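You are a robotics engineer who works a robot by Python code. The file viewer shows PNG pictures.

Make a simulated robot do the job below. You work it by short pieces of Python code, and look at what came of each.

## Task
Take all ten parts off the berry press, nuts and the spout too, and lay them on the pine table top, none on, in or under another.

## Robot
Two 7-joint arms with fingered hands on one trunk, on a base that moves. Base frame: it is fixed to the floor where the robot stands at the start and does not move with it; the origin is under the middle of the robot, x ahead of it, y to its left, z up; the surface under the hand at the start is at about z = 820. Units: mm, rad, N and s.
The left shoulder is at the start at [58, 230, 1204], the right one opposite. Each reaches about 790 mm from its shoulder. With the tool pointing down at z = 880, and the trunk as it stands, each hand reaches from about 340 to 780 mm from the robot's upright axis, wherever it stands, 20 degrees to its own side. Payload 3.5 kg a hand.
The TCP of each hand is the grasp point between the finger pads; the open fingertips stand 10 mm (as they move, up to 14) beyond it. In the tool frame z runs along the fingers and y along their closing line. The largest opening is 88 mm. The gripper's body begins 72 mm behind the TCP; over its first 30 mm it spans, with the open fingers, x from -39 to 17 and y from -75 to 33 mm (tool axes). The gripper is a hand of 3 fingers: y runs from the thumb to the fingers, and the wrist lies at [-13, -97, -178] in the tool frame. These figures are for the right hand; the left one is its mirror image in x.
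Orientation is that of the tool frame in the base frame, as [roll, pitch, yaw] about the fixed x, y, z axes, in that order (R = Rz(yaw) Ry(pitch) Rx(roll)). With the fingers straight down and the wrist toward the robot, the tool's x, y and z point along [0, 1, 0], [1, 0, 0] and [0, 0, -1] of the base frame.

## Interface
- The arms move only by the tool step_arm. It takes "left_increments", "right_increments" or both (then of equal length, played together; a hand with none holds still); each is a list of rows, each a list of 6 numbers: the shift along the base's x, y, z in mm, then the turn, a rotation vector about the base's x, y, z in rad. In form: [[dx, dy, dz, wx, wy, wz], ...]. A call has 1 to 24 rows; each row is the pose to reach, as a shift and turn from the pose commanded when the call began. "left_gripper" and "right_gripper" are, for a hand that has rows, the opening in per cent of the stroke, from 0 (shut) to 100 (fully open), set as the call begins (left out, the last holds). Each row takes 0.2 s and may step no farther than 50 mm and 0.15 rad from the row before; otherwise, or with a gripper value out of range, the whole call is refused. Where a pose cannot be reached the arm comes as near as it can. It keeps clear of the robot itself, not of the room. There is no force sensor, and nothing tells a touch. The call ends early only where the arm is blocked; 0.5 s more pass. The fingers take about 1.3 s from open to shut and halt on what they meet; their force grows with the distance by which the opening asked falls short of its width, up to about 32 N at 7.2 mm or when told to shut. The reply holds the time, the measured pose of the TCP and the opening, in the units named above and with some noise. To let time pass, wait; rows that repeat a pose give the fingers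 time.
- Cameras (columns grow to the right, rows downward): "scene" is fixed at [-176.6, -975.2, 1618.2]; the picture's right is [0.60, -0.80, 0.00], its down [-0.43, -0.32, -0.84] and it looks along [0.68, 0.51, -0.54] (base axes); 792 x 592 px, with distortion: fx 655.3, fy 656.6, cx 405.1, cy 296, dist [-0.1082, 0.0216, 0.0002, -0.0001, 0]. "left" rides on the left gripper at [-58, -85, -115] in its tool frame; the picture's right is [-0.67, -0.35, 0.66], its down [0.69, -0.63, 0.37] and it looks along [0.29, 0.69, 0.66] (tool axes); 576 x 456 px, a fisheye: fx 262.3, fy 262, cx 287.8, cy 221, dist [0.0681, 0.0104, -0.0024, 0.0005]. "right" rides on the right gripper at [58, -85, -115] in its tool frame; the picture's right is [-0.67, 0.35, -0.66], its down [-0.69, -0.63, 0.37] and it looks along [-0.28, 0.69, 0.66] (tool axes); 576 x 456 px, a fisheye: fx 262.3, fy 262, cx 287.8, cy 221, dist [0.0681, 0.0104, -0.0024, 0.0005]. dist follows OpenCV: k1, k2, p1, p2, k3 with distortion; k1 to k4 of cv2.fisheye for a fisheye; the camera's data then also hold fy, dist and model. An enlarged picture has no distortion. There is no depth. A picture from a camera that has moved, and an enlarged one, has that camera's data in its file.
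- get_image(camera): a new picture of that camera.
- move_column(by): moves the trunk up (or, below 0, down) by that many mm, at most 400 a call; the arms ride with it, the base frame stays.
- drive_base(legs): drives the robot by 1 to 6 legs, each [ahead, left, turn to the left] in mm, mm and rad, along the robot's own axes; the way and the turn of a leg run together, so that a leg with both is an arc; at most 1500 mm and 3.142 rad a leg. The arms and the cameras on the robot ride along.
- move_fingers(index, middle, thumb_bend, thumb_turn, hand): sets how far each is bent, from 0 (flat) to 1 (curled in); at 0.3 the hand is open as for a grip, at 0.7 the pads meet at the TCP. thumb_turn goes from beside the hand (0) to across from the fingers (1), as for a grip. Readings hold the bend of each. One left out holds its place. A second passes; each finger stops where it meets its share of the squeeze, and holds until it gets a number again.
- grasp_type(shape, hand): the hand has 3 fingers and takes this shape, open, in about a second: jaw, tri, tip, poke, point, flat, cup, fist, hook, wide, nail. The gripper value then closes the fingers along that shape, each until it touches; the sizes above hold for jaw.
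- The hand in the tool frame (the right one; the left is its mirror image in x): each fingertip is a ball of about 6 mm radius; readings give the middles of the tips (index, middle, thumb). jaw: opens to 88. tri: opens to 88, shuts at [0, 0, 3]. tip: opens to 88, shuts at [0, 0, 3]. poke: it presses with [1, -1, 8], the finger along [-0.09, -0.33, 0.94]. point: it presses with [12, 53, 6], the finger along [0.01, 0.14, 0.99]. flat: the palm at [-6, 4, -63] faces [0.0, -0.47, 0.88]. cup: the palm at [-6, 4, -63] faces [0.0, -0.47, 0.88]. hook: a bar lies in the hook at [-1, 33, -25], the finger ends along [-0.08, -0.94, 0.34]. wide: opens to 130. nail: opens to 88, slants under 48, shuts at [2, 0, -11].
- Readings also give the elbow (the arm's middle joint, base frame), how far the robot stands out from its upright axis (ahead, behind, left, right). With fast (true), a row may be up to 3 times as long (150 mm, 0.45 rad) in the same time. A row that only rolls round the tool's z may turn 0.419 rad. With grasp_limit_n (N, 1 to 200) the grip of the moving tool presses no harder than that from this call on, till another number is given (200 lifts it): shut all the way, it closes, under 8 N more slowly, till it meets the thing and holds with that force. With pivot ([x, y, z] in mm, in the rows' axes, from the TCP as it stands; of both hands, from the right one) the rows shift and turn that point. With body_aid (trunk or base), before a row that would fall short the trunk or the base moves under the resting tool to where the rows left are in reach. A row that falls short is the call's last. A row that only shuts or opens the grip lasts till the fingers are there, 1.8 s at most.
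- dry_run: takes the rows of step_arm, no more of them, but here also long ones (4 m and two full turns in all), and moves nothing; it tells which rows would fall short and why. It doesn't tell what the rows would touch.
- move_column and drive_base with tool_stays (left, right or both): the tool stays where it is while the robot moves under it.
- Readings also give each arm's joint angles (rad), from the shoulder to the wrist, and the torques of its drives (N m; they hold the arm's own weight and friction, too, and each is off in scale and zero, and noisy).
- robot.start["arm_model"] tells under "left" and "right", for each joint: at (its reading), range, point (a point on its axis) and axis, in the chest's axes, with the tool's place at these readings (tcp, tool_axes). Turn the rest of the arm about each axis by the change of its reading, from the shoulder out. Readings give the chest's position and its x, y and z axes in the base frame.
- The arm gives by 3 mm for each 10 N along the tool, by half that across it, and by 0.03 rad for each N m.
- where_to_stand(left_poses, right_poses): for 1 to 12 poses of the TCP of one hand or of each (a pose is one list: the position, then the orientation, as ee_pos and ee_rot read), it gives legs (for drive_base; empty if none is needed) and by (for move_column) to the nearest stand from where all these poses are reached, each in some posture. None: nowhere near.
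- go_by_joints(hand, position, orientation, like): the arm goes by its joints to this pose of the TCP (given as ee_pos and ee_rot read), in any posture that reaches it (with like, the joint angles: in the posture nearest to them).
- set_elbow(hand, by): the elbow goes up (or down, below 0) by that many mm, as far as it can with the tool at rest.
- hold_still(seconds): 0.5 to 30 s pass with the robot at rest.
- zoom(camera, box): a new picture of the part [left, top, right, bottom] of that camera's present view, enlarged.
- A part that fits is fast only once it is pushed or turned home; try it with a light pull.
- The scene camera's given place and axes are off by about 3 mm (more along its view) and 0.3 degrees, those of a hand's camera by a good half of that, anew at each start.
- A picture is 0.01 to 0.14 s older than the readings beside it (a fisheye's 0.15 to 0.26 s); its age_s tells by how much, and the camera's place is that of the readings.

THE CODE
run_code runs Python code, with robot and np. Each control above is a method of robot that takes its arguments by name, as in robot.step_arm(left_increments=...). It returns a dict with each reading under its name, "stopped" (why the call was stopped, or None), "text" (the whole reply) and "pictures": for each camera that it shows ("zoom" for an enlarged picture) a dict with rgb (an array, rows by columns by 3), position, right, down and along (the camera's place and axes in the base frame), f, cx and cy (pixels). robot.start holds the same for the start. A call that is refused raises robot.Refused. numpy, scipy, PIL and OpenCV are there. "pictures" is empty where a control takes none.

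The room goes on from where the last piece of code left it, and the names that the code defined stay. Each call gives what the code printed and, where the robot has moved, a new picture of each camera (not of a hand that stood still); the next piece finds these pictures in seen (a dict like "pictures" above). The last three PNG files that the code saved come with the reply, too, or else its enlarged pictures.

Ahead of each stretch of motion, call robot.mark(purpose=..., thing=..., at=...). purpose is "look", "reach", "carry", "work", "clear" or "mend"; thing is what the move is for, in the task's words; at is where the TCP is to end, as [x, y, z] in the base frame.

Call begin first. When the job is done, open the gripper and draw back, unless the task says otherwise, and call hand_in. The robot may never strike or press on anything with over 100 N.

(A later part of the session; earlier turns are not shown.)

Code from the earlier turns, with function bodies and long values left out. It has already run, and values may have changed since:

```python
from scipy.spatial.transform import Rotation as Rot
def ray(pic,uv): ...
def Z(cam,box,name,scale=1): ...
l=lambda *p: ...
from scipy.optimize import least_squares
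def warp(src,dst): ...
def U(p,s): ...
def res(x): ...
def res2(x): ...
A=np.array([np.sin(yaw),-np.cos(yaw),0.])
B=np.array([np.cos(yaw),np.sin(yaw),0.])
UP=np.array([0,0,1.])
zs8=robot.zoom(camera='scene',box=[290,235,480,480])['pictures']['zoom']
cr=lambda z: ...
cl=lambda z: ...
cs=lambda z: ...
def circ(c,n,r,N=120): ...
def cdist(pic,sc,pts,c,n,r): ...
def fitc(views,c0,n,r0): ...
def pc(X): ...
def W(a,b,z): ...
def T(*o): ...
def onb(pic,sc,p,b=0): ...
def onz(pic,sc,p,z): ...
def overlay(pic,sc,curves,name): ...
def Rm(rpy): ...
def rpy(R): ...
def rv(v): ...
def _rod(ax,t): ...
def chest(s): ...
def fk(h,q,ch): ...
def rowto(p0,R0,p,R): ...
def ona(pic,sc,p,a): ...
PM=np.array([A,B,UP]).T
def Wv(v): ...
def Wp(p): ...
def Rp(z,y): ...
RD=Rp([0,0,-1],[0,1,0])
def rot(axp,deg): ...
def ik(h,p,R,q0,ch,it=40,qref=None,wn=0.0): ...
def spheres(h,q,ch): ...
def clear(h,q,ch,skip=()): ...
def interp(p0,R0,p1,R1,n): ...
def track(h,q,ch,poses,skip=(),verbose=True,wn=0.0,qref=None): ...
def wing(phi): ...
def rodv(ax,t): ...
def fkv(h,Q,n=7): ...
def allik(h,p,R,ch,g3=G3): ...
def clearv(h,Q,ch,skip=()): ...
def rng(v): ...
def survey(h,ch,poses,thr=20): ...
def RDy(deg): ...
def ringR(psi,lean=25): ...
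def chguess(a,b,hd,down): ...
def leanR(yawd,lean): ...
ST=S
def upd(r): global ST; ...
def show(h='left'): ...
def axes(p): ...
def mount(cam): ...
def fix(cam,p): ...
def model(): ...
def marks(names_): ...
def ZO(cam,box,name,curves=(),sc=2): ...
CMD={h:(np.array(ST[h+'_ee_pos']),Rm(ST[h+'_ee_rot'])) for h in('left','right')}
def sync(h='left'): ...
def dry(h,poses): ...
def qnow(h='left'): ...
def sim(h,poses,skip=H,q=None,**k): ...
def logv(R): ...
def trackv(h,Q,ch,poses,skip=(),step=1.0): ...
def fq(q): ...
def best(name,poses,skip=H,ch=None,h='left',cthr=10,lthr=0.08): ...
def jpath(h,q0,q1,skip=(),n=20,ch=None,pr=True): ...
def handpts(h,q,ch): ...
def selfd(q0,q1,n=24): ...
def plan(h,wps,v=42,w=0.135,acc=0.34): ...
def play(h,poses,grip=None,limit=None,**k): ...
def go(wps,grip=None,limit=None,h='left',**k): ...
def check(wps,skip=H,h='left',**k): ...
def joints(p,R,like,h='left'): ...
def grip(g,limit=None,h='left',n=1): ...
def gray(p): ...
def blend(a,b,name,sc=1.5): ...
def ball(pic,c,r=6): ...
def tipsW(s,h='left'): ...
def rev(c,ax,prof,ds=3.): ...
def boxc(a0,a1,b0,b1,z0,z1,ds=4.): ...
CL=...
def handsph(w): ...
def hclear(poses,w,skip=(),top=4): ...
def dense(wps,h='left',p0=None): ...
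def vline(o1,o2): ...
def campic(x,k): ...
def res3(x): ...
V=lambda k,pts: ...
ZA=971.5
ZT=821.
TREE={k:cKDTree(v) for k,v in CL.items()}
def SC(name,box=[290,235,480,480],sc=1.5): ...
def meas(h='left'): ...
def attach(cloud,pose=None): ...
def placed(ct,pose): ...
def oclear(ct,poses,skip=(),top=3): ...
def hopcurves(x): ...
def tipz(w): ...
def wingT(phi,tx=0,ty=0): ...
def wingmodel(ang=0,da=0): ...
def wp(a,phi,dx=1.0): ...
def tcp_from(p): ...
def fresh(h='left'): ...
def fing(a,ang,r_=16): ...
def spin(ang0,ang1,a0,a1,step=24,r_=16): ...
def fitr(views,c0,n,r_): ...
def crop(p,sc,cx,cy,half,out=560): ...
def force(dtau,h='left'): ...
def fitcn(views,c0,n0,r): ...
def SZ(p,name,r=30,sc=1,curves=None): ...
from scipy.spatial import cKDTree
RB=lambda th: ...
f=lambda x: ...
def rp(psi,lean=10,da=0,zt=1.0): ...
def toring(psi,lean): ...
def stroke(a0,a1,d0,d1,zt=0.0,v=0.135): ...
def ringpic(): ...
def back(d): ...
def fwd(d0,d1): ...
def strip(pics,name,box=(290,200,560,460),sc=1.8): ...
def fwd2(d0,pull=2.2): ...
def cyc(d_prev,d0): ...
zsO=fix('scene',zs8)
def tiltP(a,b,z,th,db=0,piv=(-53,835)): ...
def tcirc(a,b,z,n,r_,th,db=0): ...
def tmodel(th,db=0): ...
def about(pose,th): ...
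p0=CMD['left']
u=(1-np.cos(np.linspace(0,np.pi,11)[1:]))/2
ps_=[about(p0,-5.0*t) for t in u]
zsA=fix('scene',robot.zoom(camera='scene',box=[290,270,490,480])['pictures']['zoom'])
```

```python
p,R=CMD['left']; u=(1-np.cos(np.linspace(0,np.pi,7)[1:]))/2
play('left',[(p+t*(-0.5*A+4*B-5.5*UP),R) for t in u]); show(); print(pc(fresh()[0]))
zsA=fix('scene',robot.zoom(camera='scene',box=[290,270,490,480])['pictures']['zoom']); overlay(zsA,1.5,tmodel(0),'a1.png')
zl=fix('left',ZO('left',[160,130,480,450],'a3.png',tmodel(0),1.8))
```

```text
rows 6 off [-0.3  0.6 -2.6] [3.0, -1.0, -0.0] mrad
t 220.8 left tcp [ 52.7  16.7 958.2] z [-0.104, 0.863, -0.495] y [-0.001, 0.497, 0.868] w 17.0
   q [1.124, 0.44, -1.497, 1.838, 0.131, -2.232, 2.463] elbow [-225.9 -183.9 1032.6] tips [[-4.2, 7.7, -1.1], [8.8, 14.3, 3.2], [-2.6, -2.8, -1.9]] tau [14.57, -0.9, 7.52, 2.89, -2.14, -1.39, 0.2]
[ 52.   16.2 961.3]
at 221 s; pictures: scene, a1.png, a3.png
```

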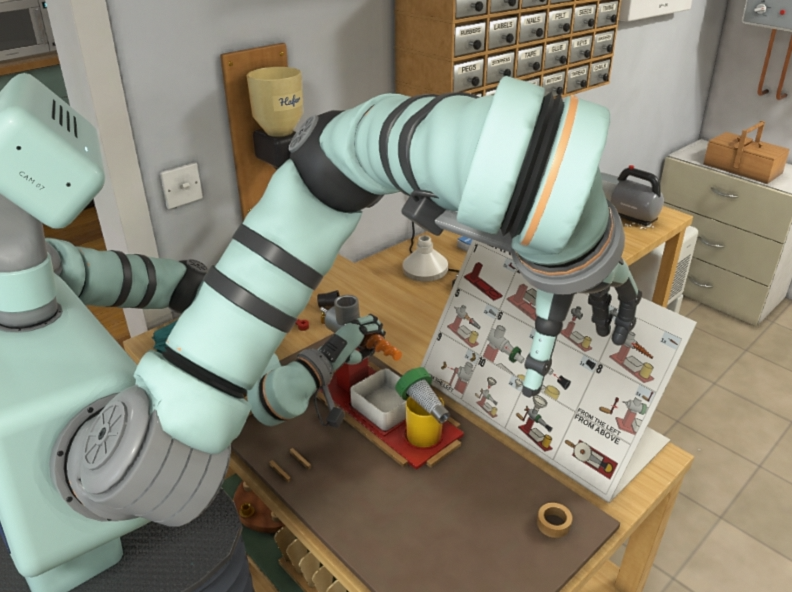

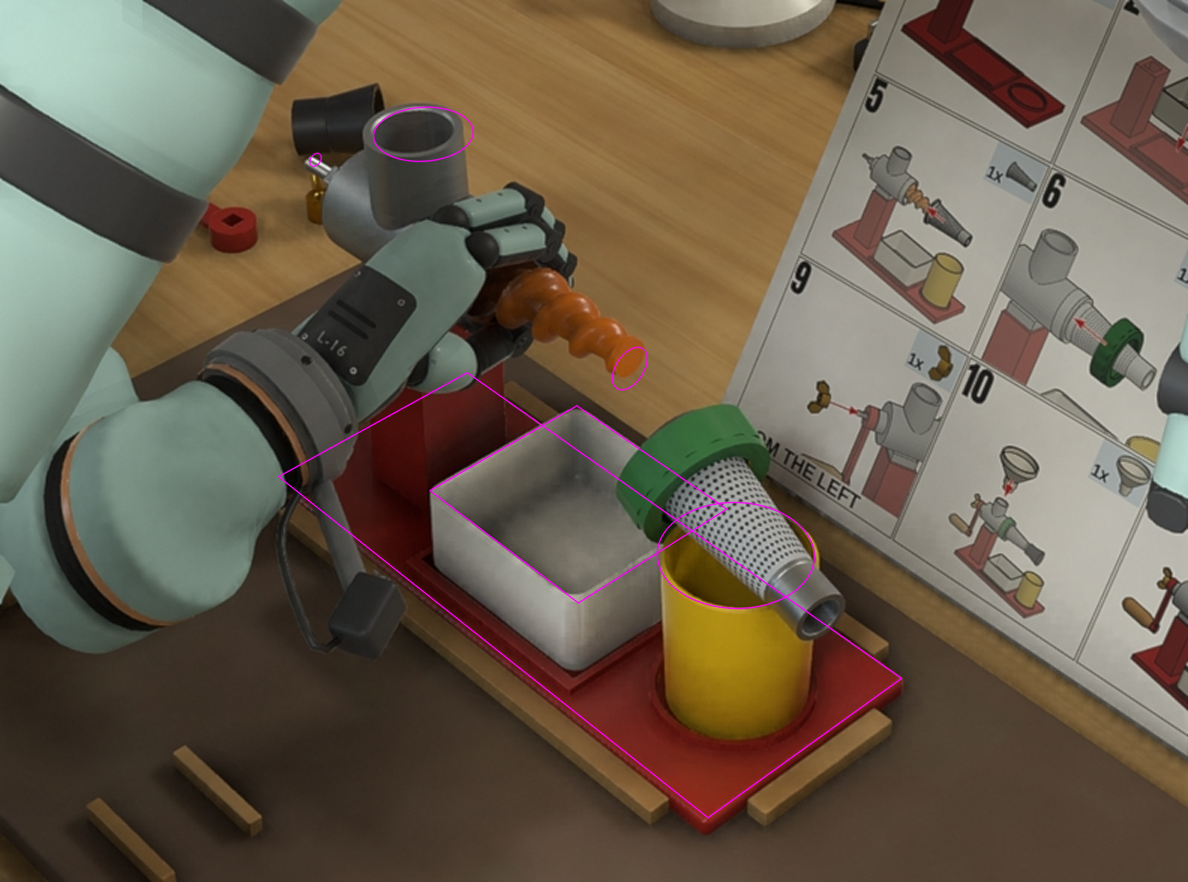

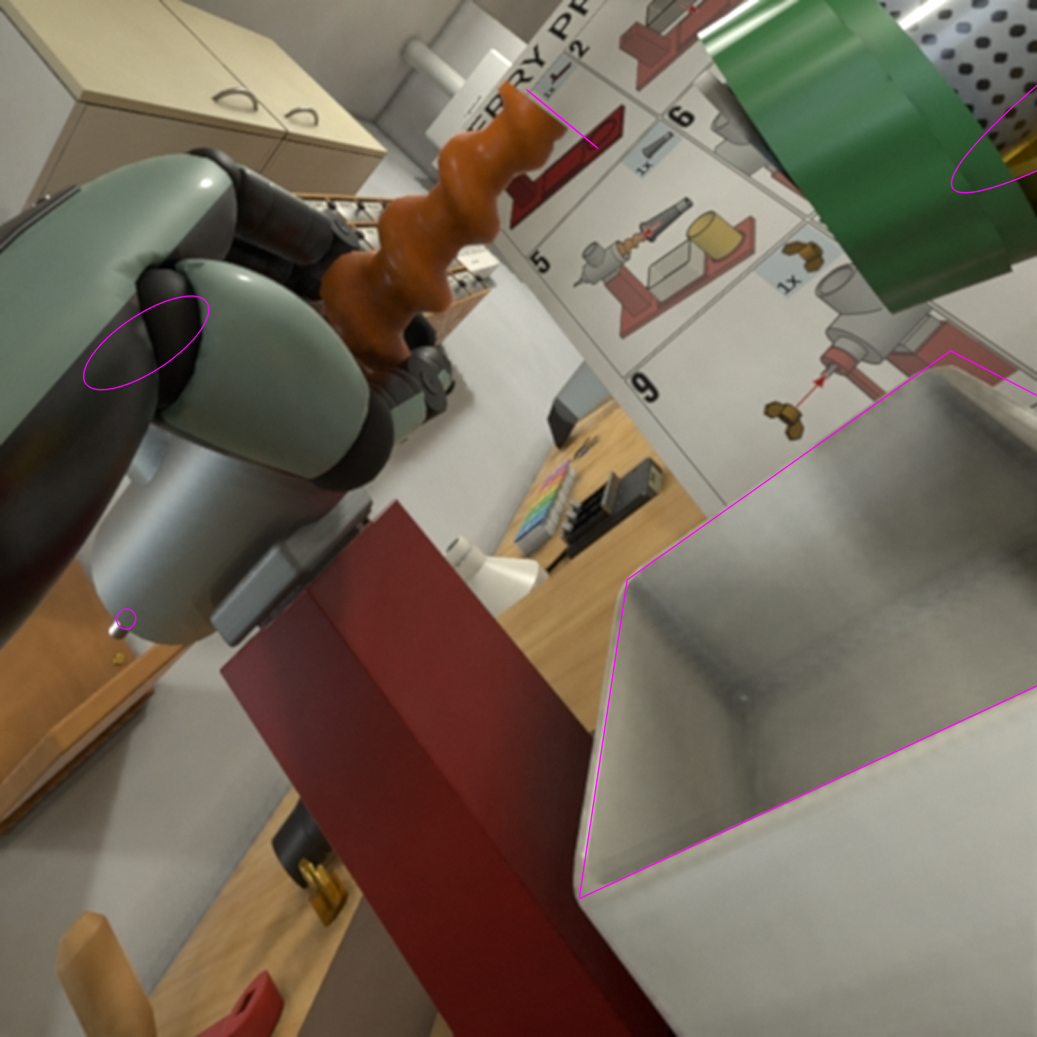

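```python
p,R=CMD['left']
play('left',[(p+0.5*B-1*UP,R),(p+1*B-2*UP,R),(p+1*B-2*UP,R)],grip=0,limit=8); show()
play('left',[CMD['left']]*4,grip=68); show(); print(pc(fresh()[0]))
zsA=fix('scene',robot.zoom(camera='scene',box=[290,270,490,480])['pictures']['zoom']); overlay(zsA,1.5,tmodel(0),'a1.png')
zsB=SZ(W(175,-5,930),'a2.png',32,1.5)
zlA=fix('left',Z('left',[376,20,576,290],'a3.png',1.8))
```

```text
rows 3 off [0.5 0.8 0.1] [0.0, -2.0, -0.0] mrad
t 221.8 left tcp [ 53.6  17.9 958.9] z [-0.103, 0.861, -0.497] y [-0.002, 0.5, 0.866] w 14.9
   q [1.124, 0.436, -1.494, 1.831, 0.136, -2.231, 2.461] elbow [-222.6 -184.3 1032.4] tips [[-5.8, 12.3, 1.2], [8.8, 13.9, 4.4], [-2.6, -5.4, -0.3]] tau [12.63, -1.0, 6.24, 2.04, -0.99, -0.71, 0.07]
rows 4 off [-1.   0.1  1.3] [-3.0, -2.0, 2.0] mrad
t 223.7 left tcp [ 52.   17.2 960.1] z [-0.106, 0.86, -0.5] y [-0.002, 0.502, 0.865] w 59.6
   q [1.124, 0.436, -1.492, 1.831, 0.138, -2.232, 2.461] elbow [-222.6 -184.3 1032.4] tips [[-4.7, 35.9, 2.7], [9.3, 36.2, 3.9], [-0.3, -37.1, 2.3]] tau [12.29, 0.17, 5.71, 1.43, -0.74, -0.52, 0.06]
[ 54.2  16.6 960.2]
at 224 s; pictures: scene, left, a1.png, a2.png, a3.png
```

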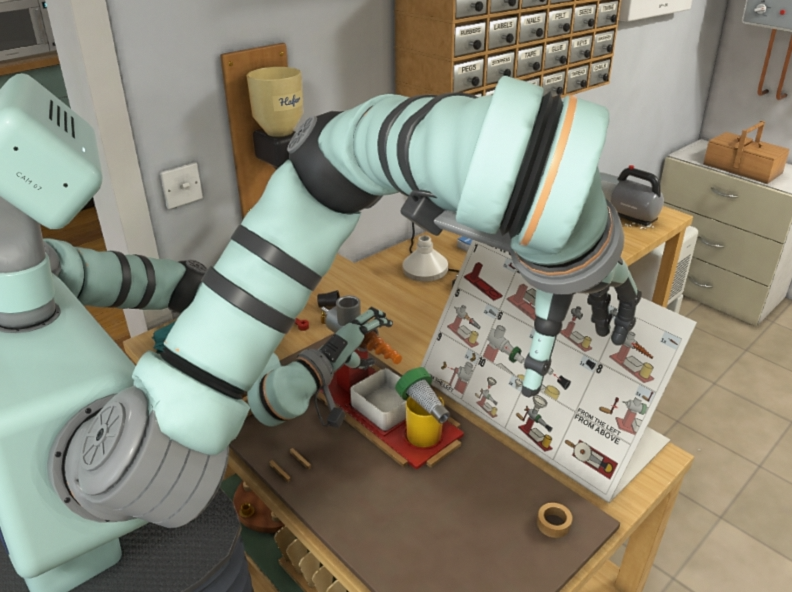

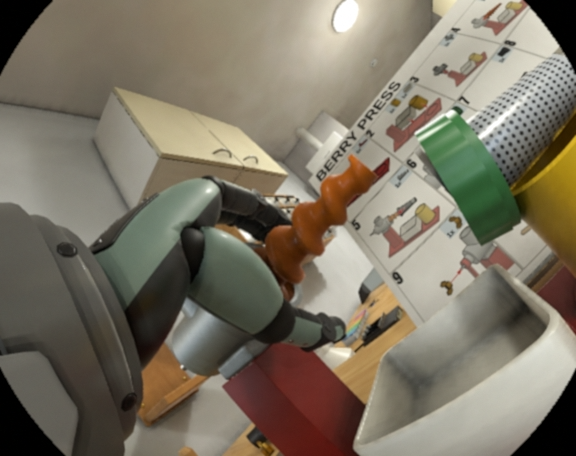

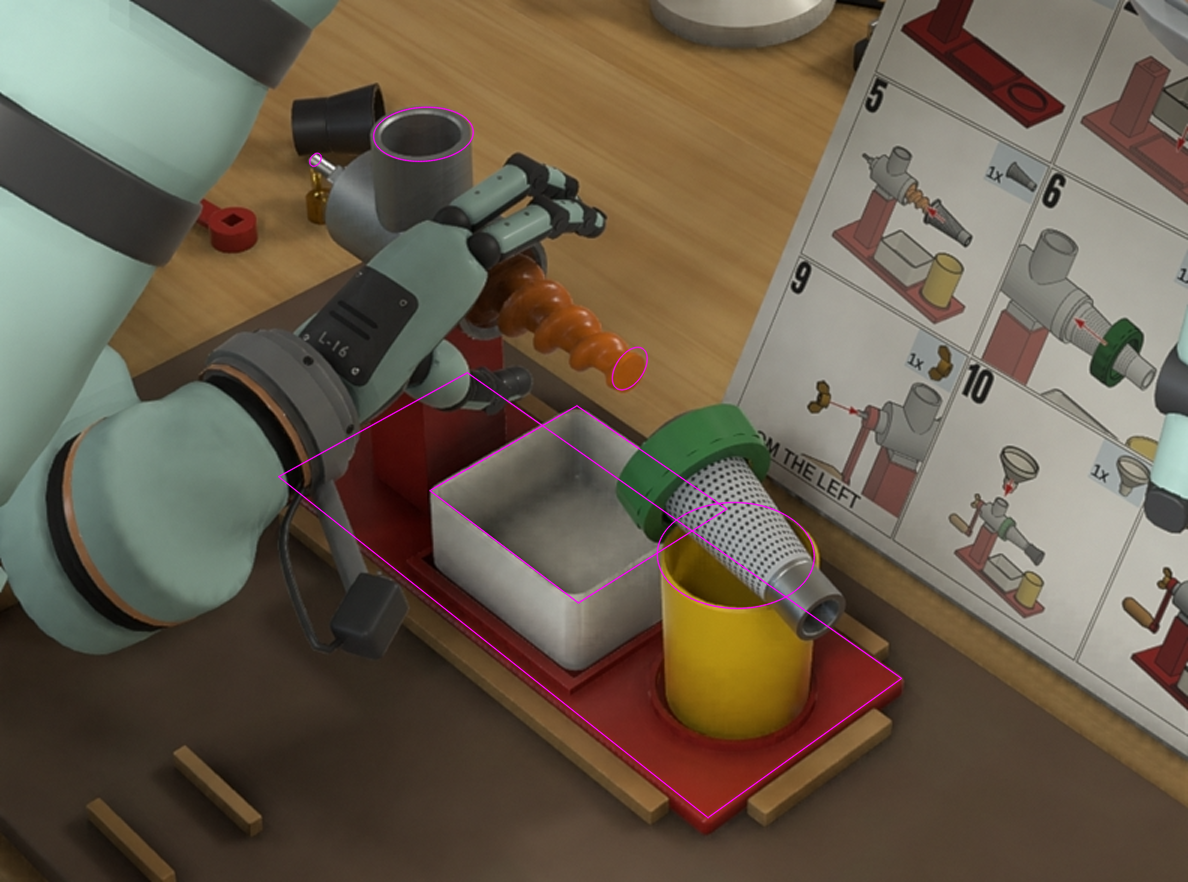

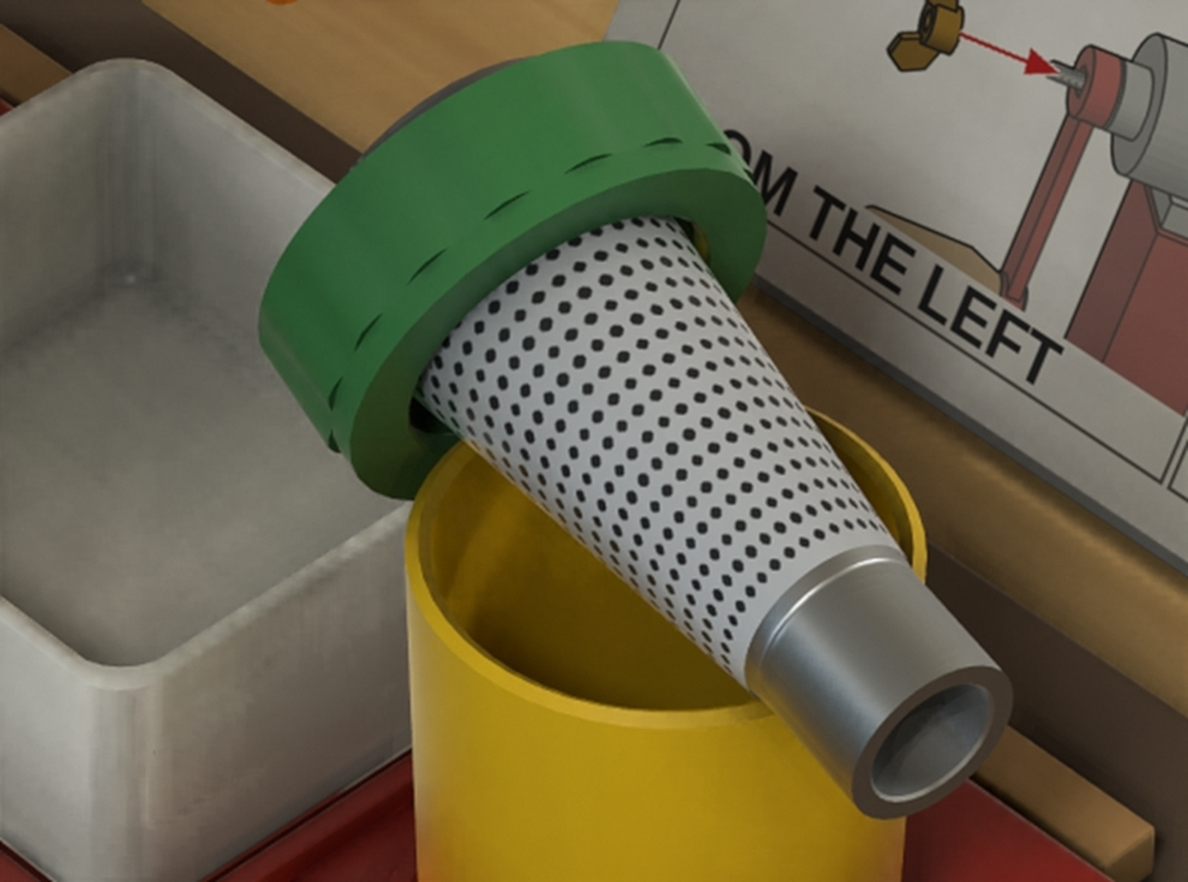

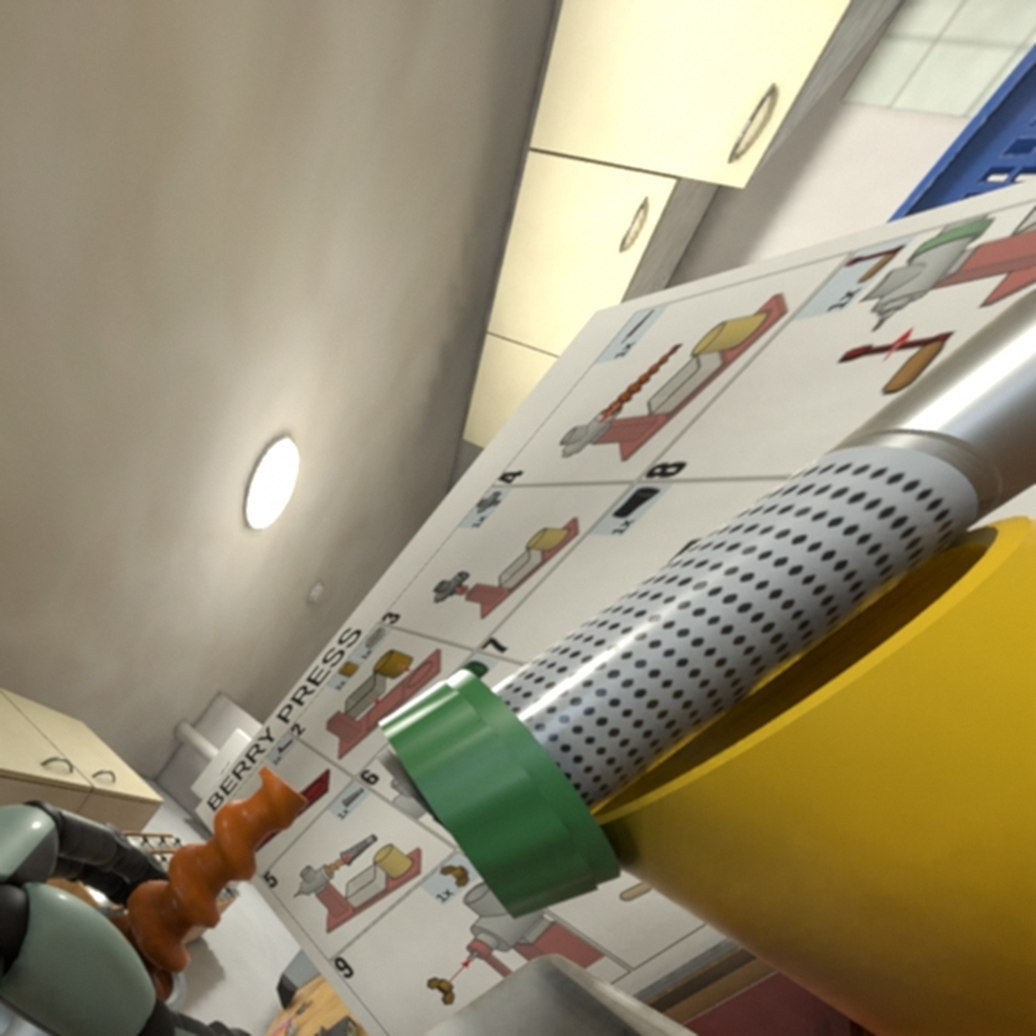

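```python
nose=[(850,775),(860,735),(890,698),(935,671),(980,665),(1008,682),(1012,715),(995,755),(955,795),(905,818),(868,811)]
step_s=[(745,680),(750,640),(775,598),(815,563),(860,545),(893,545)]
step_l=[(830,452),(880,446),(930,456),(965,480),(977,510),(968,530)]
def sil(pic,sc,pts,c,n,s0,r0,k):
    # distance of the ray from a cone: axis c+s*n, radius r0+k*(s-s0)
    out=[]
    for q in pts:
        o,d=ray(pic,U(q,sc)); d=d/np.linalg.norm(d); t=np.linspace(-40,40,321); w=o-c; b_=d@n; tc=(b_*(w@n)-(w@d))/(1-b_*b_)
        X=o+(tc+t)[:,None]*d-c; s=X@n; rr=np.linalg.norm(X-s[:,None]*n,axis=1); out.append((rr-(r0+k*(s-s0))).min())
    return out
sil_s=[(430,405),(520,490),(620,582),(735,680),(685,228),(740,310),(810,415),(888,535)]
sil_l=[(498,688),(580,630),(700,545),(820,460),(600,803),(700,730),(830,635),(950,548)]
def res(x):
    c=x[:3]; n=PM@np.array([np.cos(x[4])*np.cos(x[3]),np.cos(x[4])*np.sin(x[3]),np.sin(x[4])])
    return np.r_[cdist(zsB,1.5,nose,c,n,x[5]),cdist(zsB,1.5,step_s,c-x[6]*n,n,x[7]),cdist(zlA,1.8,step_l,c-x[6]*n,n,x[7]),sil(zsB,1.5,sil_s,c,n,-x[6],x[7],-x[8]),sil(zlA,1.8,sil_l,c,n,-x[6],x[7],-x[8])]
s_=least_squares(res,np.r_[W(225,-15,925),-0.35,-0.1,11,20,11.7,0.13]); x=s_.x; print(pc(x[:3]),np.degrees(x[3:5]),x[5:],np.abs(s_.fun).max(),s_.fun.std())
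SN=x[:3].copy(); Sn=PM@np.array([np.cos(x[4])*np.cos(x[3]),np.cos(x[4])*np.sin(x[3]),np.sin(x[4])]); SX=x.copy()
rf=[(350,455),(365,385),(420,305),(510,232),(610,183),(700,168),(752,188),(766,225),(755,275),(385,495)]
rb=[(260,320),(280,250),(340,175),(440,105),(540,58),(620,42),(655,48)]
rbl=[(380,725),(405,770),(445,830),(490,890),(515,916)]
def res2(y):
    n=rv(np.array([0,0,y[3]]))@rv(np.cross(UP,Sn)*y[4])@Sn
    return np.r_[cdist(zsB,1.5,rf,y[:3],n,29),cdist(zsB,1.5,rb,y[:3]-18.5*n,n,30),cdist(zlA,1.8,rbl,y[:3]-18.5*n,n,30)]
s2=least_squares(res2,np.r_[SN-80*Sn,0,0]); y=s2.x; print(pc(y[:3]),np.degrees(y[3:]),np.abs(s2.fun).max(),(y[:3]-SN)@Sn)
Rn=rv(np.array([0,0,y[3]]))@rv(np.cross(UP,Sn)*y[4])@Sn; RF=y[:3].copy()
cur=[circ(SN,Sn,x[5]),circ(SN-x[6]*Sn,Sn,x[7]),circ(SN-50*Sn,Sn,x[7]+x[8]*(50-x[6])),circ(SN-97*Sn,Sn,23.5),circ(RF,Rn,29),circ(RF-18.5*Rn,Rn,30),circ(W(179.5,0,916),UP,29.7)]
overlay(zsB,1.3,cur,'a2.png'); overlay(zlA,1.6,cur,'a3.png')
```

```text
[231.6  -8.2 924.7] [-10.6  -5.9] [11.3 19.9 11.5  0.1] 0.8139296573273842 0.35694549606403575
[158.3   5.4 929.5] [-0.3 10.2] 0.7032251154273506 -74.66144845965692
at 224 s; pictures: a2.png, a3.png
```

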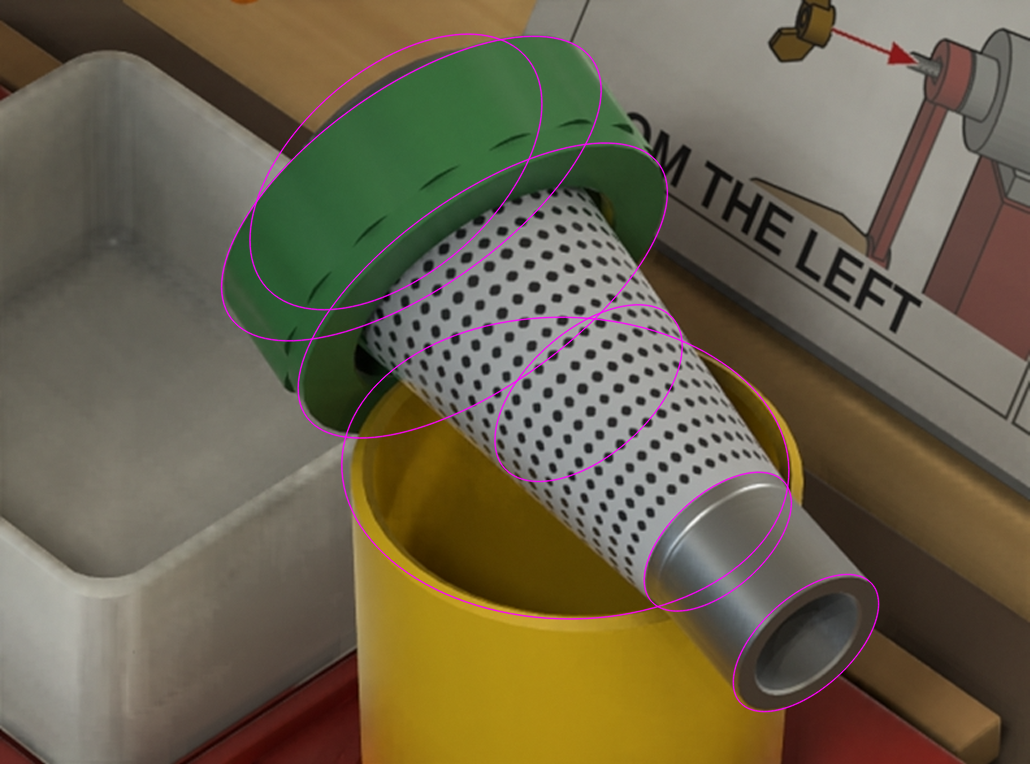

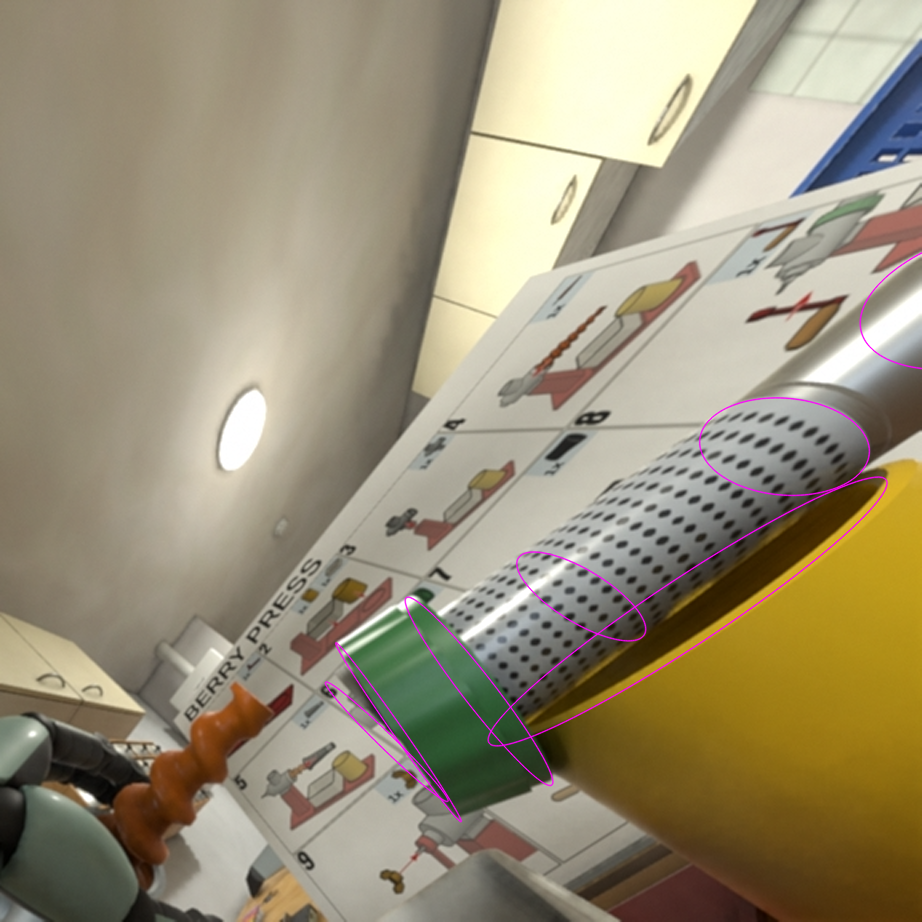

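```python
def cyl(c,n,prof,step=3):
    out=[]
    for (s0,r0),(s1,r1) in zip(prof[:-1],prof[1:]):
        m=max(2,int(np.hypot(s1-s0,r1-r0)/step)+1)
        for t in np.linspace(0,1,m):
            r_=r0+(r1-r0)*t; out+= [pc(q) for q in circ(c+(s0+(s1-s0)*t)*n,n,max(r_,.1),max(4,int(2*np.pi*r_/step)))]
    return np.array(out)
def setcl(k,c): CL[k]=c; TREE[k]=cKDTree(c)
setcl('screen',cyl(SN,Sn,[(0,0),(0,11.3),(-20,11.5),(-90,20.5),(-90,23.5),(-94,23.5)]))
setcl('ring',cyl(RF,Rn,[(0,22),(0,29),(-3,30.5),(-18.5,30.5),(-18.5,25)]))
setcl('auger',np.r_[cyl(W(0,0,ZA),A,[(-77,0),(-77,3),(-62,3),(-62,6),(-51,6)]),cyl(W(0,0,ZA),A,[(47,18),(55,18),(121,9.5),(121,0)])])
setcl('cup',CL['cup']+[2,0,0])
print(CL['body'].min(0),CL['body'].max(0))
HS=('hopper','crank','handle','screen','body','throat','cup','tray')
def screen_plan(lr,yaw,pos,s=-47,zt=0.0):
    Rg=rot([0,0,1],np.degrees(SX[3]))@rot([0,1,0],lr-np.degrees(SX[4]))@RD; G=SN+s*Sn-Rg@np.array([1,0,zt])
    p,R=CMD['left']
    reach=[(p-50*R[:,2]+4*A,R,0.6,20),(W(125,-55,1020),ringR(-25,18),1,40),(G-55*Rg[:,2],Rg,0.8,20),(G,Rg,0.3)]
    Rp=leanR(yaw,90-lr); F=Rg.T@(SN-94*Sn-G); P=W(pos[0],pos[1],ZT+0.5)-Rp@F
    carry=[(G+45*UP+8*A,Rg,0.5,20),(W(150,30,1075),rot([0,0,1],0)@RD,0.8,50),(W(-10,95,1075),leanR(yaw*.6,35),0.8,50),(P+75*UP,Rp,0.8,30),(P+14*UP,Rp,0.5,6),(P,Rp,0.15)]
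    return reach,carry,(G,Rg),(P,Rp)
for lr in (15,20,25):
    reach,carry,Gp,Pp=screen_plan(lr,25,(-97,192))
    ps_=plan('left',reach+carry); r=trackv('left',qnow(),chest(ST),[CMD['left']]+ps_,HS); cm=min(clear('left',q,chest(ST),HS) for q in r['h'][0])
    r1=trackv('left',qnow(),chest(ST),[CMD['left']]+plan('left',reach),HS)
    ct=attach(np.r_[CL['screen'],CL['ring']],Gp); D2=dense(carry,p0=Gp)
    print(lr,'e %.0f lim %.2f v %.2f'%(r['e'][0],r['l'][0],r['v'][0]),cm,fq(r1['h'][0,-1]),fq(r['h'][0,-1]),pc(Pp[0]))
    print('   ',hclear(dense(reach),44,('hopper',),4)); print('   ',hclear(D2[3:],30,('hopper','screen','ring'),4)); print('   ',oclear(ct,D2[5:-4],('screen','ring','hopper'),4))
```

```text
[-51.  -23.5 942. ] [  45.    23.5 1021. ]
15 e 0 lim 0.11 v 0.12 (-14, 'wrist', 'shirt') [1.3 -0.1 -0.9 1.2 0.9 -2.2 1.6] [0.7 0.2 0.1 0.9 1.5 -0.6 0.3] [-96.8 192.1 869.5]
    [((-3, 'middle', 2), 'body'), ((2, 'index', 49), 'cup'), ((2, 'middle', 2), 'auger'), ((6, 'middle', 48), 'screen')]
    [((-8, 'wrist', 92), 'shirt'), ((7, 'flange', 92), 'wing'), ((13, 'flange', 92), 'mat'), ((13, 'wrist', 92), 'crank')]
    [((6, 8), 'auger'), ((22, 86), 'table'), ((24, 0), 'cup'), ((29, 38), 'body')]
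20 e 0 lim 0.10 v 0.11 (1, 'wrist', 'shirt') [1.3 -0.2 -0.9 1.1 0.9 -2.2 1.6] [0.7 0.2 0.0 1.0 1.3 -0.6 0.5] [-96.7 192.1 869.4]
    [((-3, 'middle', 2), 'body'), ((2, 'index', 49), 'cup'), ((2, 'middle', 2), 'auger'), ((6, 'middle', 49), 'screen')]
    [((7, 'wrist', 92), 'shirt'), ((16, 'flange', 92), 'wing'), ((21, 'flange', 92), 'mat'), ((28, 'index', 0), 'cup')]
    [((7, 7), 'auger'), ((22, 86), 'table'), ((24, 0), 'cup'), ((29, 38), 'body')]
25 e 0 lim 0.09 v 0.11 (16, 'wrist', 'shirt') [1.3 -0.2 -1.0 1.0 0.9 -2.2 1.6] [0.7 0.3 -0.0 1.0 1.1 -0.6 0.7] [-96.6 192.2 869.4]
    [((-3, 'middle', 2), 'body'), ((2, 'index', 50), 'cup'), ((2, 'middle', 2), 'auger'), ((6, 'middle', 50), 'screen')]
    [((22, 'wrist', 92), 'shirt'), ((25, 'flange', 92), 'wing'), ((28, 'index', 0), 'cup'), ((30, 'flange', 92), 'mat')]
    [((7, 8), 'auger'), ((22, 86), 'table'), ((24, 0), 'cup'), ((30, 38), 'body')]
at 224 s; pictures: none, as the robot has not moved
```

```python
reach,carry,Gp,Pp=screen_plan(25,25,(-97,192))
p,R=CMD['left']; G,Rg=Gp
reach=[(p-22*R[:,2]+7*A,R,0.5,12),(p-58*R[:,2]+18*A,R,0.7,25),(W(135,-50,1020),ringR(-22,20),1,40),(G-42*Rg[:,2],Rg,0.7)]
carry[0]=(G+45*UP+16*A,Rg,0.5,20); carry[1]=(W(160,30,1075),RD,0.8,50)
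check(reach,HS); print(hclear(dense(reach),60,('hopper',),4))
check(reach+[(G,Rg,0.3)]+carry,HS)
```

```text
rows 14 e 0 lim 0.10 vmax 0.16 (51, 'flange', 'column') [1.4 -0.3 -0.9 0.9 0.9 -2.3 1.6] | every row is in reach
[((5, 'middle', 0), 'body'), ((10, 'middle', 1), 'auger'), ((27, 'middle', 37), 'ring'), ((30, 'index', 40), 'screen')]
rows 39 e 0 lim 0.10 vmax 0.11 (16, 'wrist', 'shirt') [0.7 0.3 -0.0 1.0 1.1 -0.6 0.7] | every row is in reach
at 224 s; pictures: scene
```

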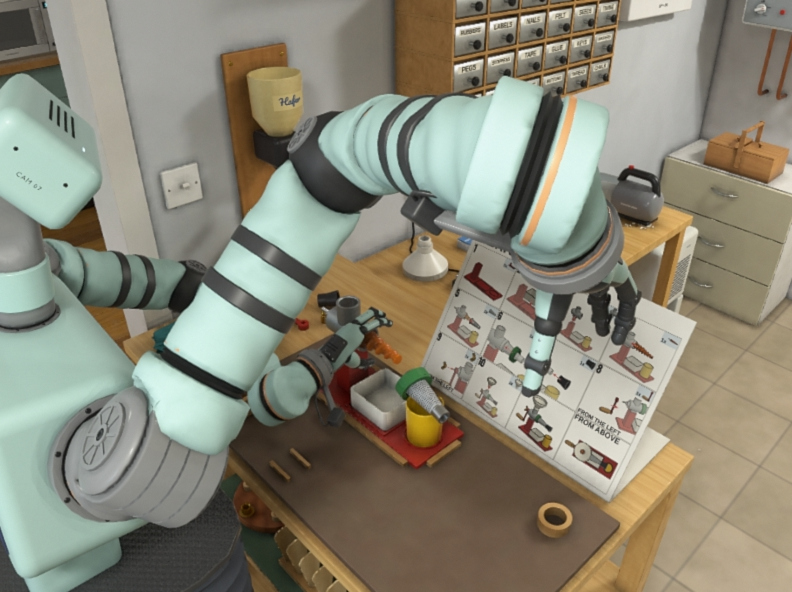

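```python
robot.mark(purpose='mend',thing='screen',at=G.tolist())
go(reach); show(); print(pc(fresh()[0]),pc(CMD['left'][0]))
zlB=fix('left',Z('left',[230,190,430,390],'a3.png',1.7)); overlay(zlB,1.7,cur,'a3.png')
zsC=SZ(W(185,-5,945),'a2.png',40,1.4,cur)
```

```text
rows 14 off [-0.4  0.5 -1.1] [3.0, 6.0, 2.0] mrad
t 227.0 left tcp [207.4  -3.2 964. ] z [-0.51, 0.097, -0.855] y [0.183, 0.983, 0.002] w 59.6
   q [1.58, -0.18, -1.143, 0.962, 1.246, -2.227, 1.73] elbow [ -10.  -189.7 1120.6] tips [[-4.7, 35.9, 2.7], [9.3, 36.2, 3.9], [-0.3, -37.1, 2.3]] tau [13.15, 1.47, 4.8, 0.68, -0.64, -0.38, 0.04]
[207.1  -4.6 965.9] [207.7  -3.7 965.1]
at 227 s; pictures: scene, left, a3.png, a2.png
```

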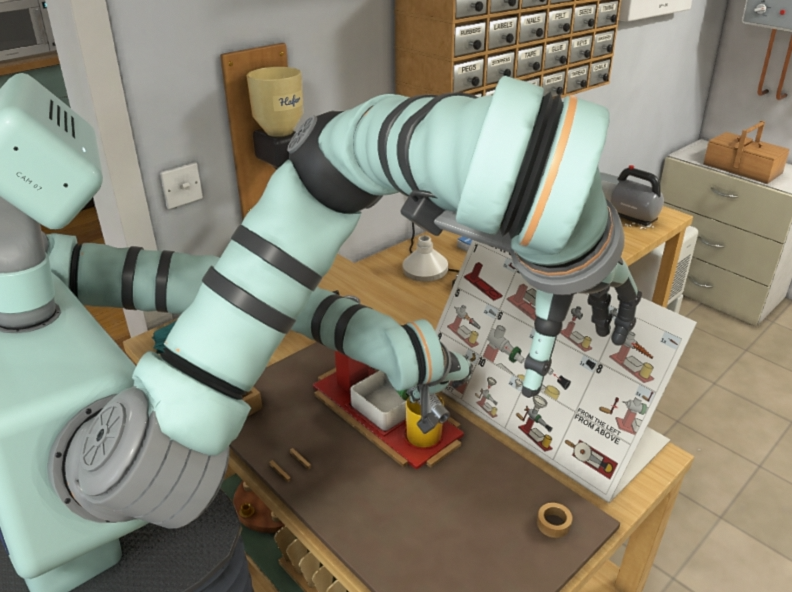

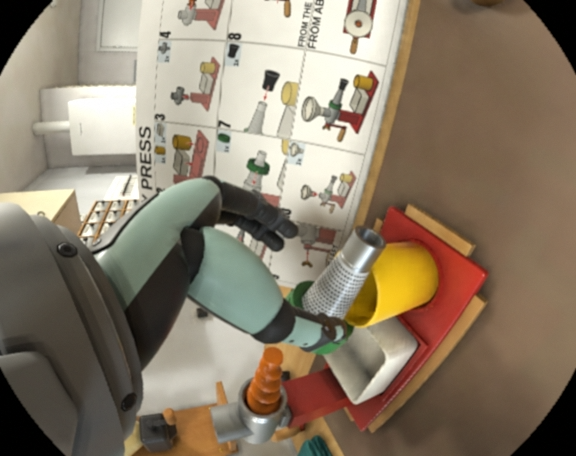

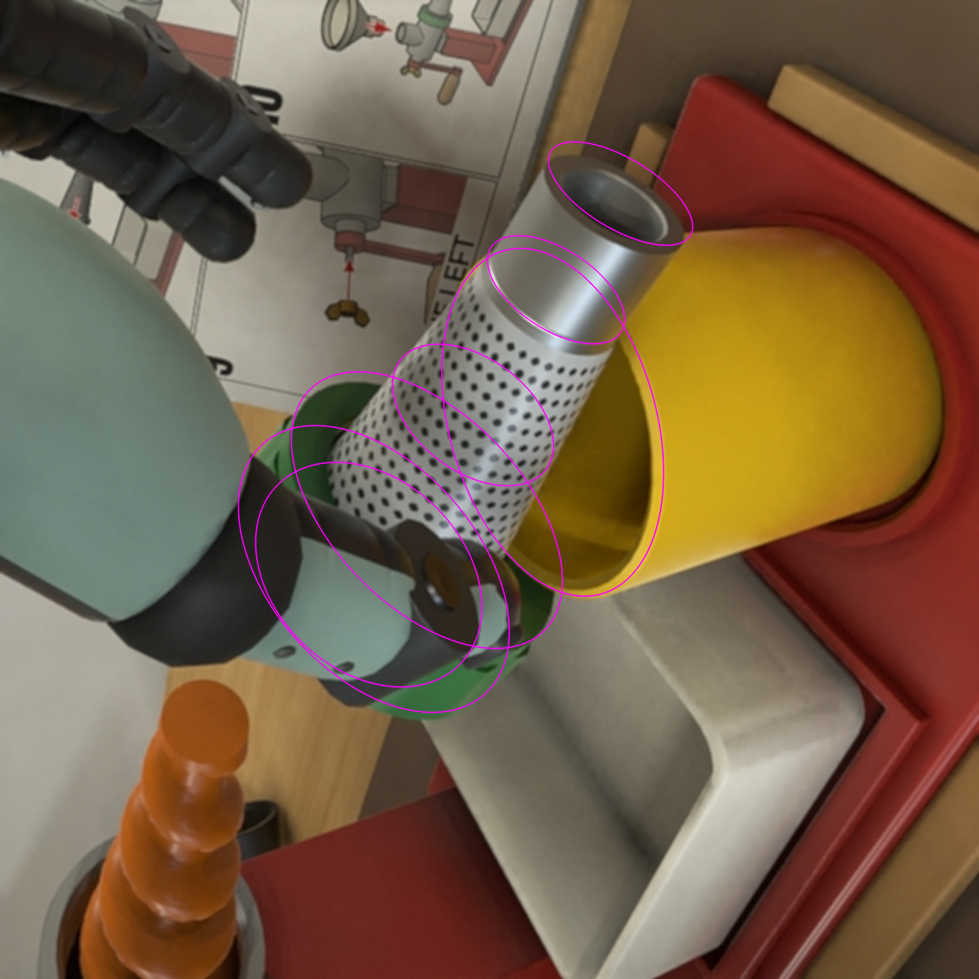

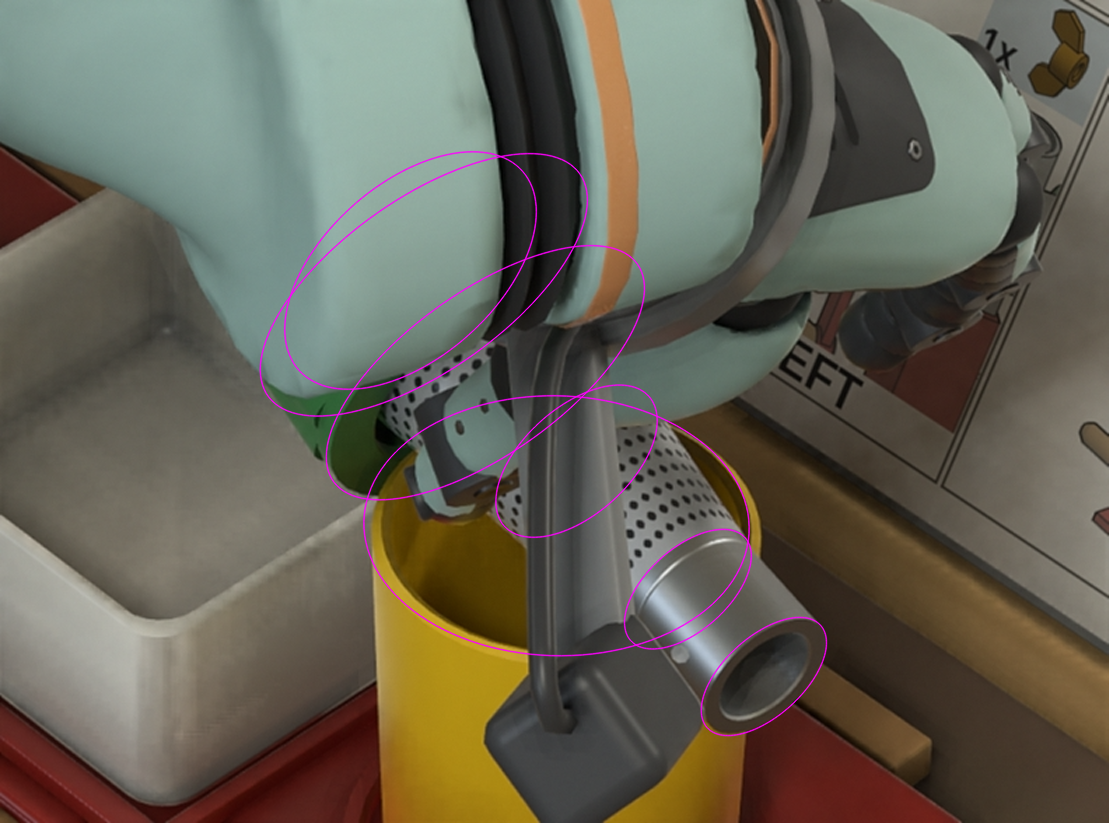

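```python
G=G+0.5*UP-0.7*A
go([(G-10*Rg[:,2],Rg,0.3,2),(G,Rg,0.12)],grip=48); show()
z1=fix('left',Z('left',[220,170,420,370],'a1.png',1.3))
grip(0,22); show()
z2=fix('left',Z('left',[220,170,420,370],'a2.png',1.3)); zsC=SZ(W(185,-5,945),'a3.png',40,1.2,cur)
```

```text
rows 6 off [1.3 0.6 0.1] [6.0, 0.0, -1.0] mrad
t 228.4 left tcp [187.1   0.9 929.6] z [-0.505, 0.1, -0.857] y [0.186, 0.983, 0.006] w 41.6
   q [1.62, -0.082, -1.382, 1.047, 1.372, -2.075, 1.798] elbow [ -27.6 -174.5 1135. ] tips [[-4.9, 27.5, 3.3], [9.6, 26.7, 2.9], [0.0, -27.4, 2.1]] tau [14.42, 2.16, 5.43, -0.58, -0.53, -0.41, 0.01]
rows 1 off [1.3 0.7 0.3] [4.0, 1.0, -1.0] mrad
   width 24.0 tips [[-5.2, 14.9, 2.2], [8.4, 17.8, 2.6], [0.3, -18.9, 2.0]]
t 229.7 left tcp [187.1   1.  929.8] z [-0.505, 0.099, -0.857] y [0.186, 0.983, 0.004] w 24.0
   q [1.62, -0.082, -1.381, 1.045, 1.372, -2.075, 1.796] elbow [ -27.6 -174.5 1135. ] tips [[-5.2, 14.9, 2.2], [8.4, 17.8, 2.6], [0.3, -18.9, 2.0]] tau [14.03, 1.99, 5.57, -0.7, -0.62, -0.48, 0.07]
at 230 s; pictures: scene, left, a1.png, a2.png, a3.png
```

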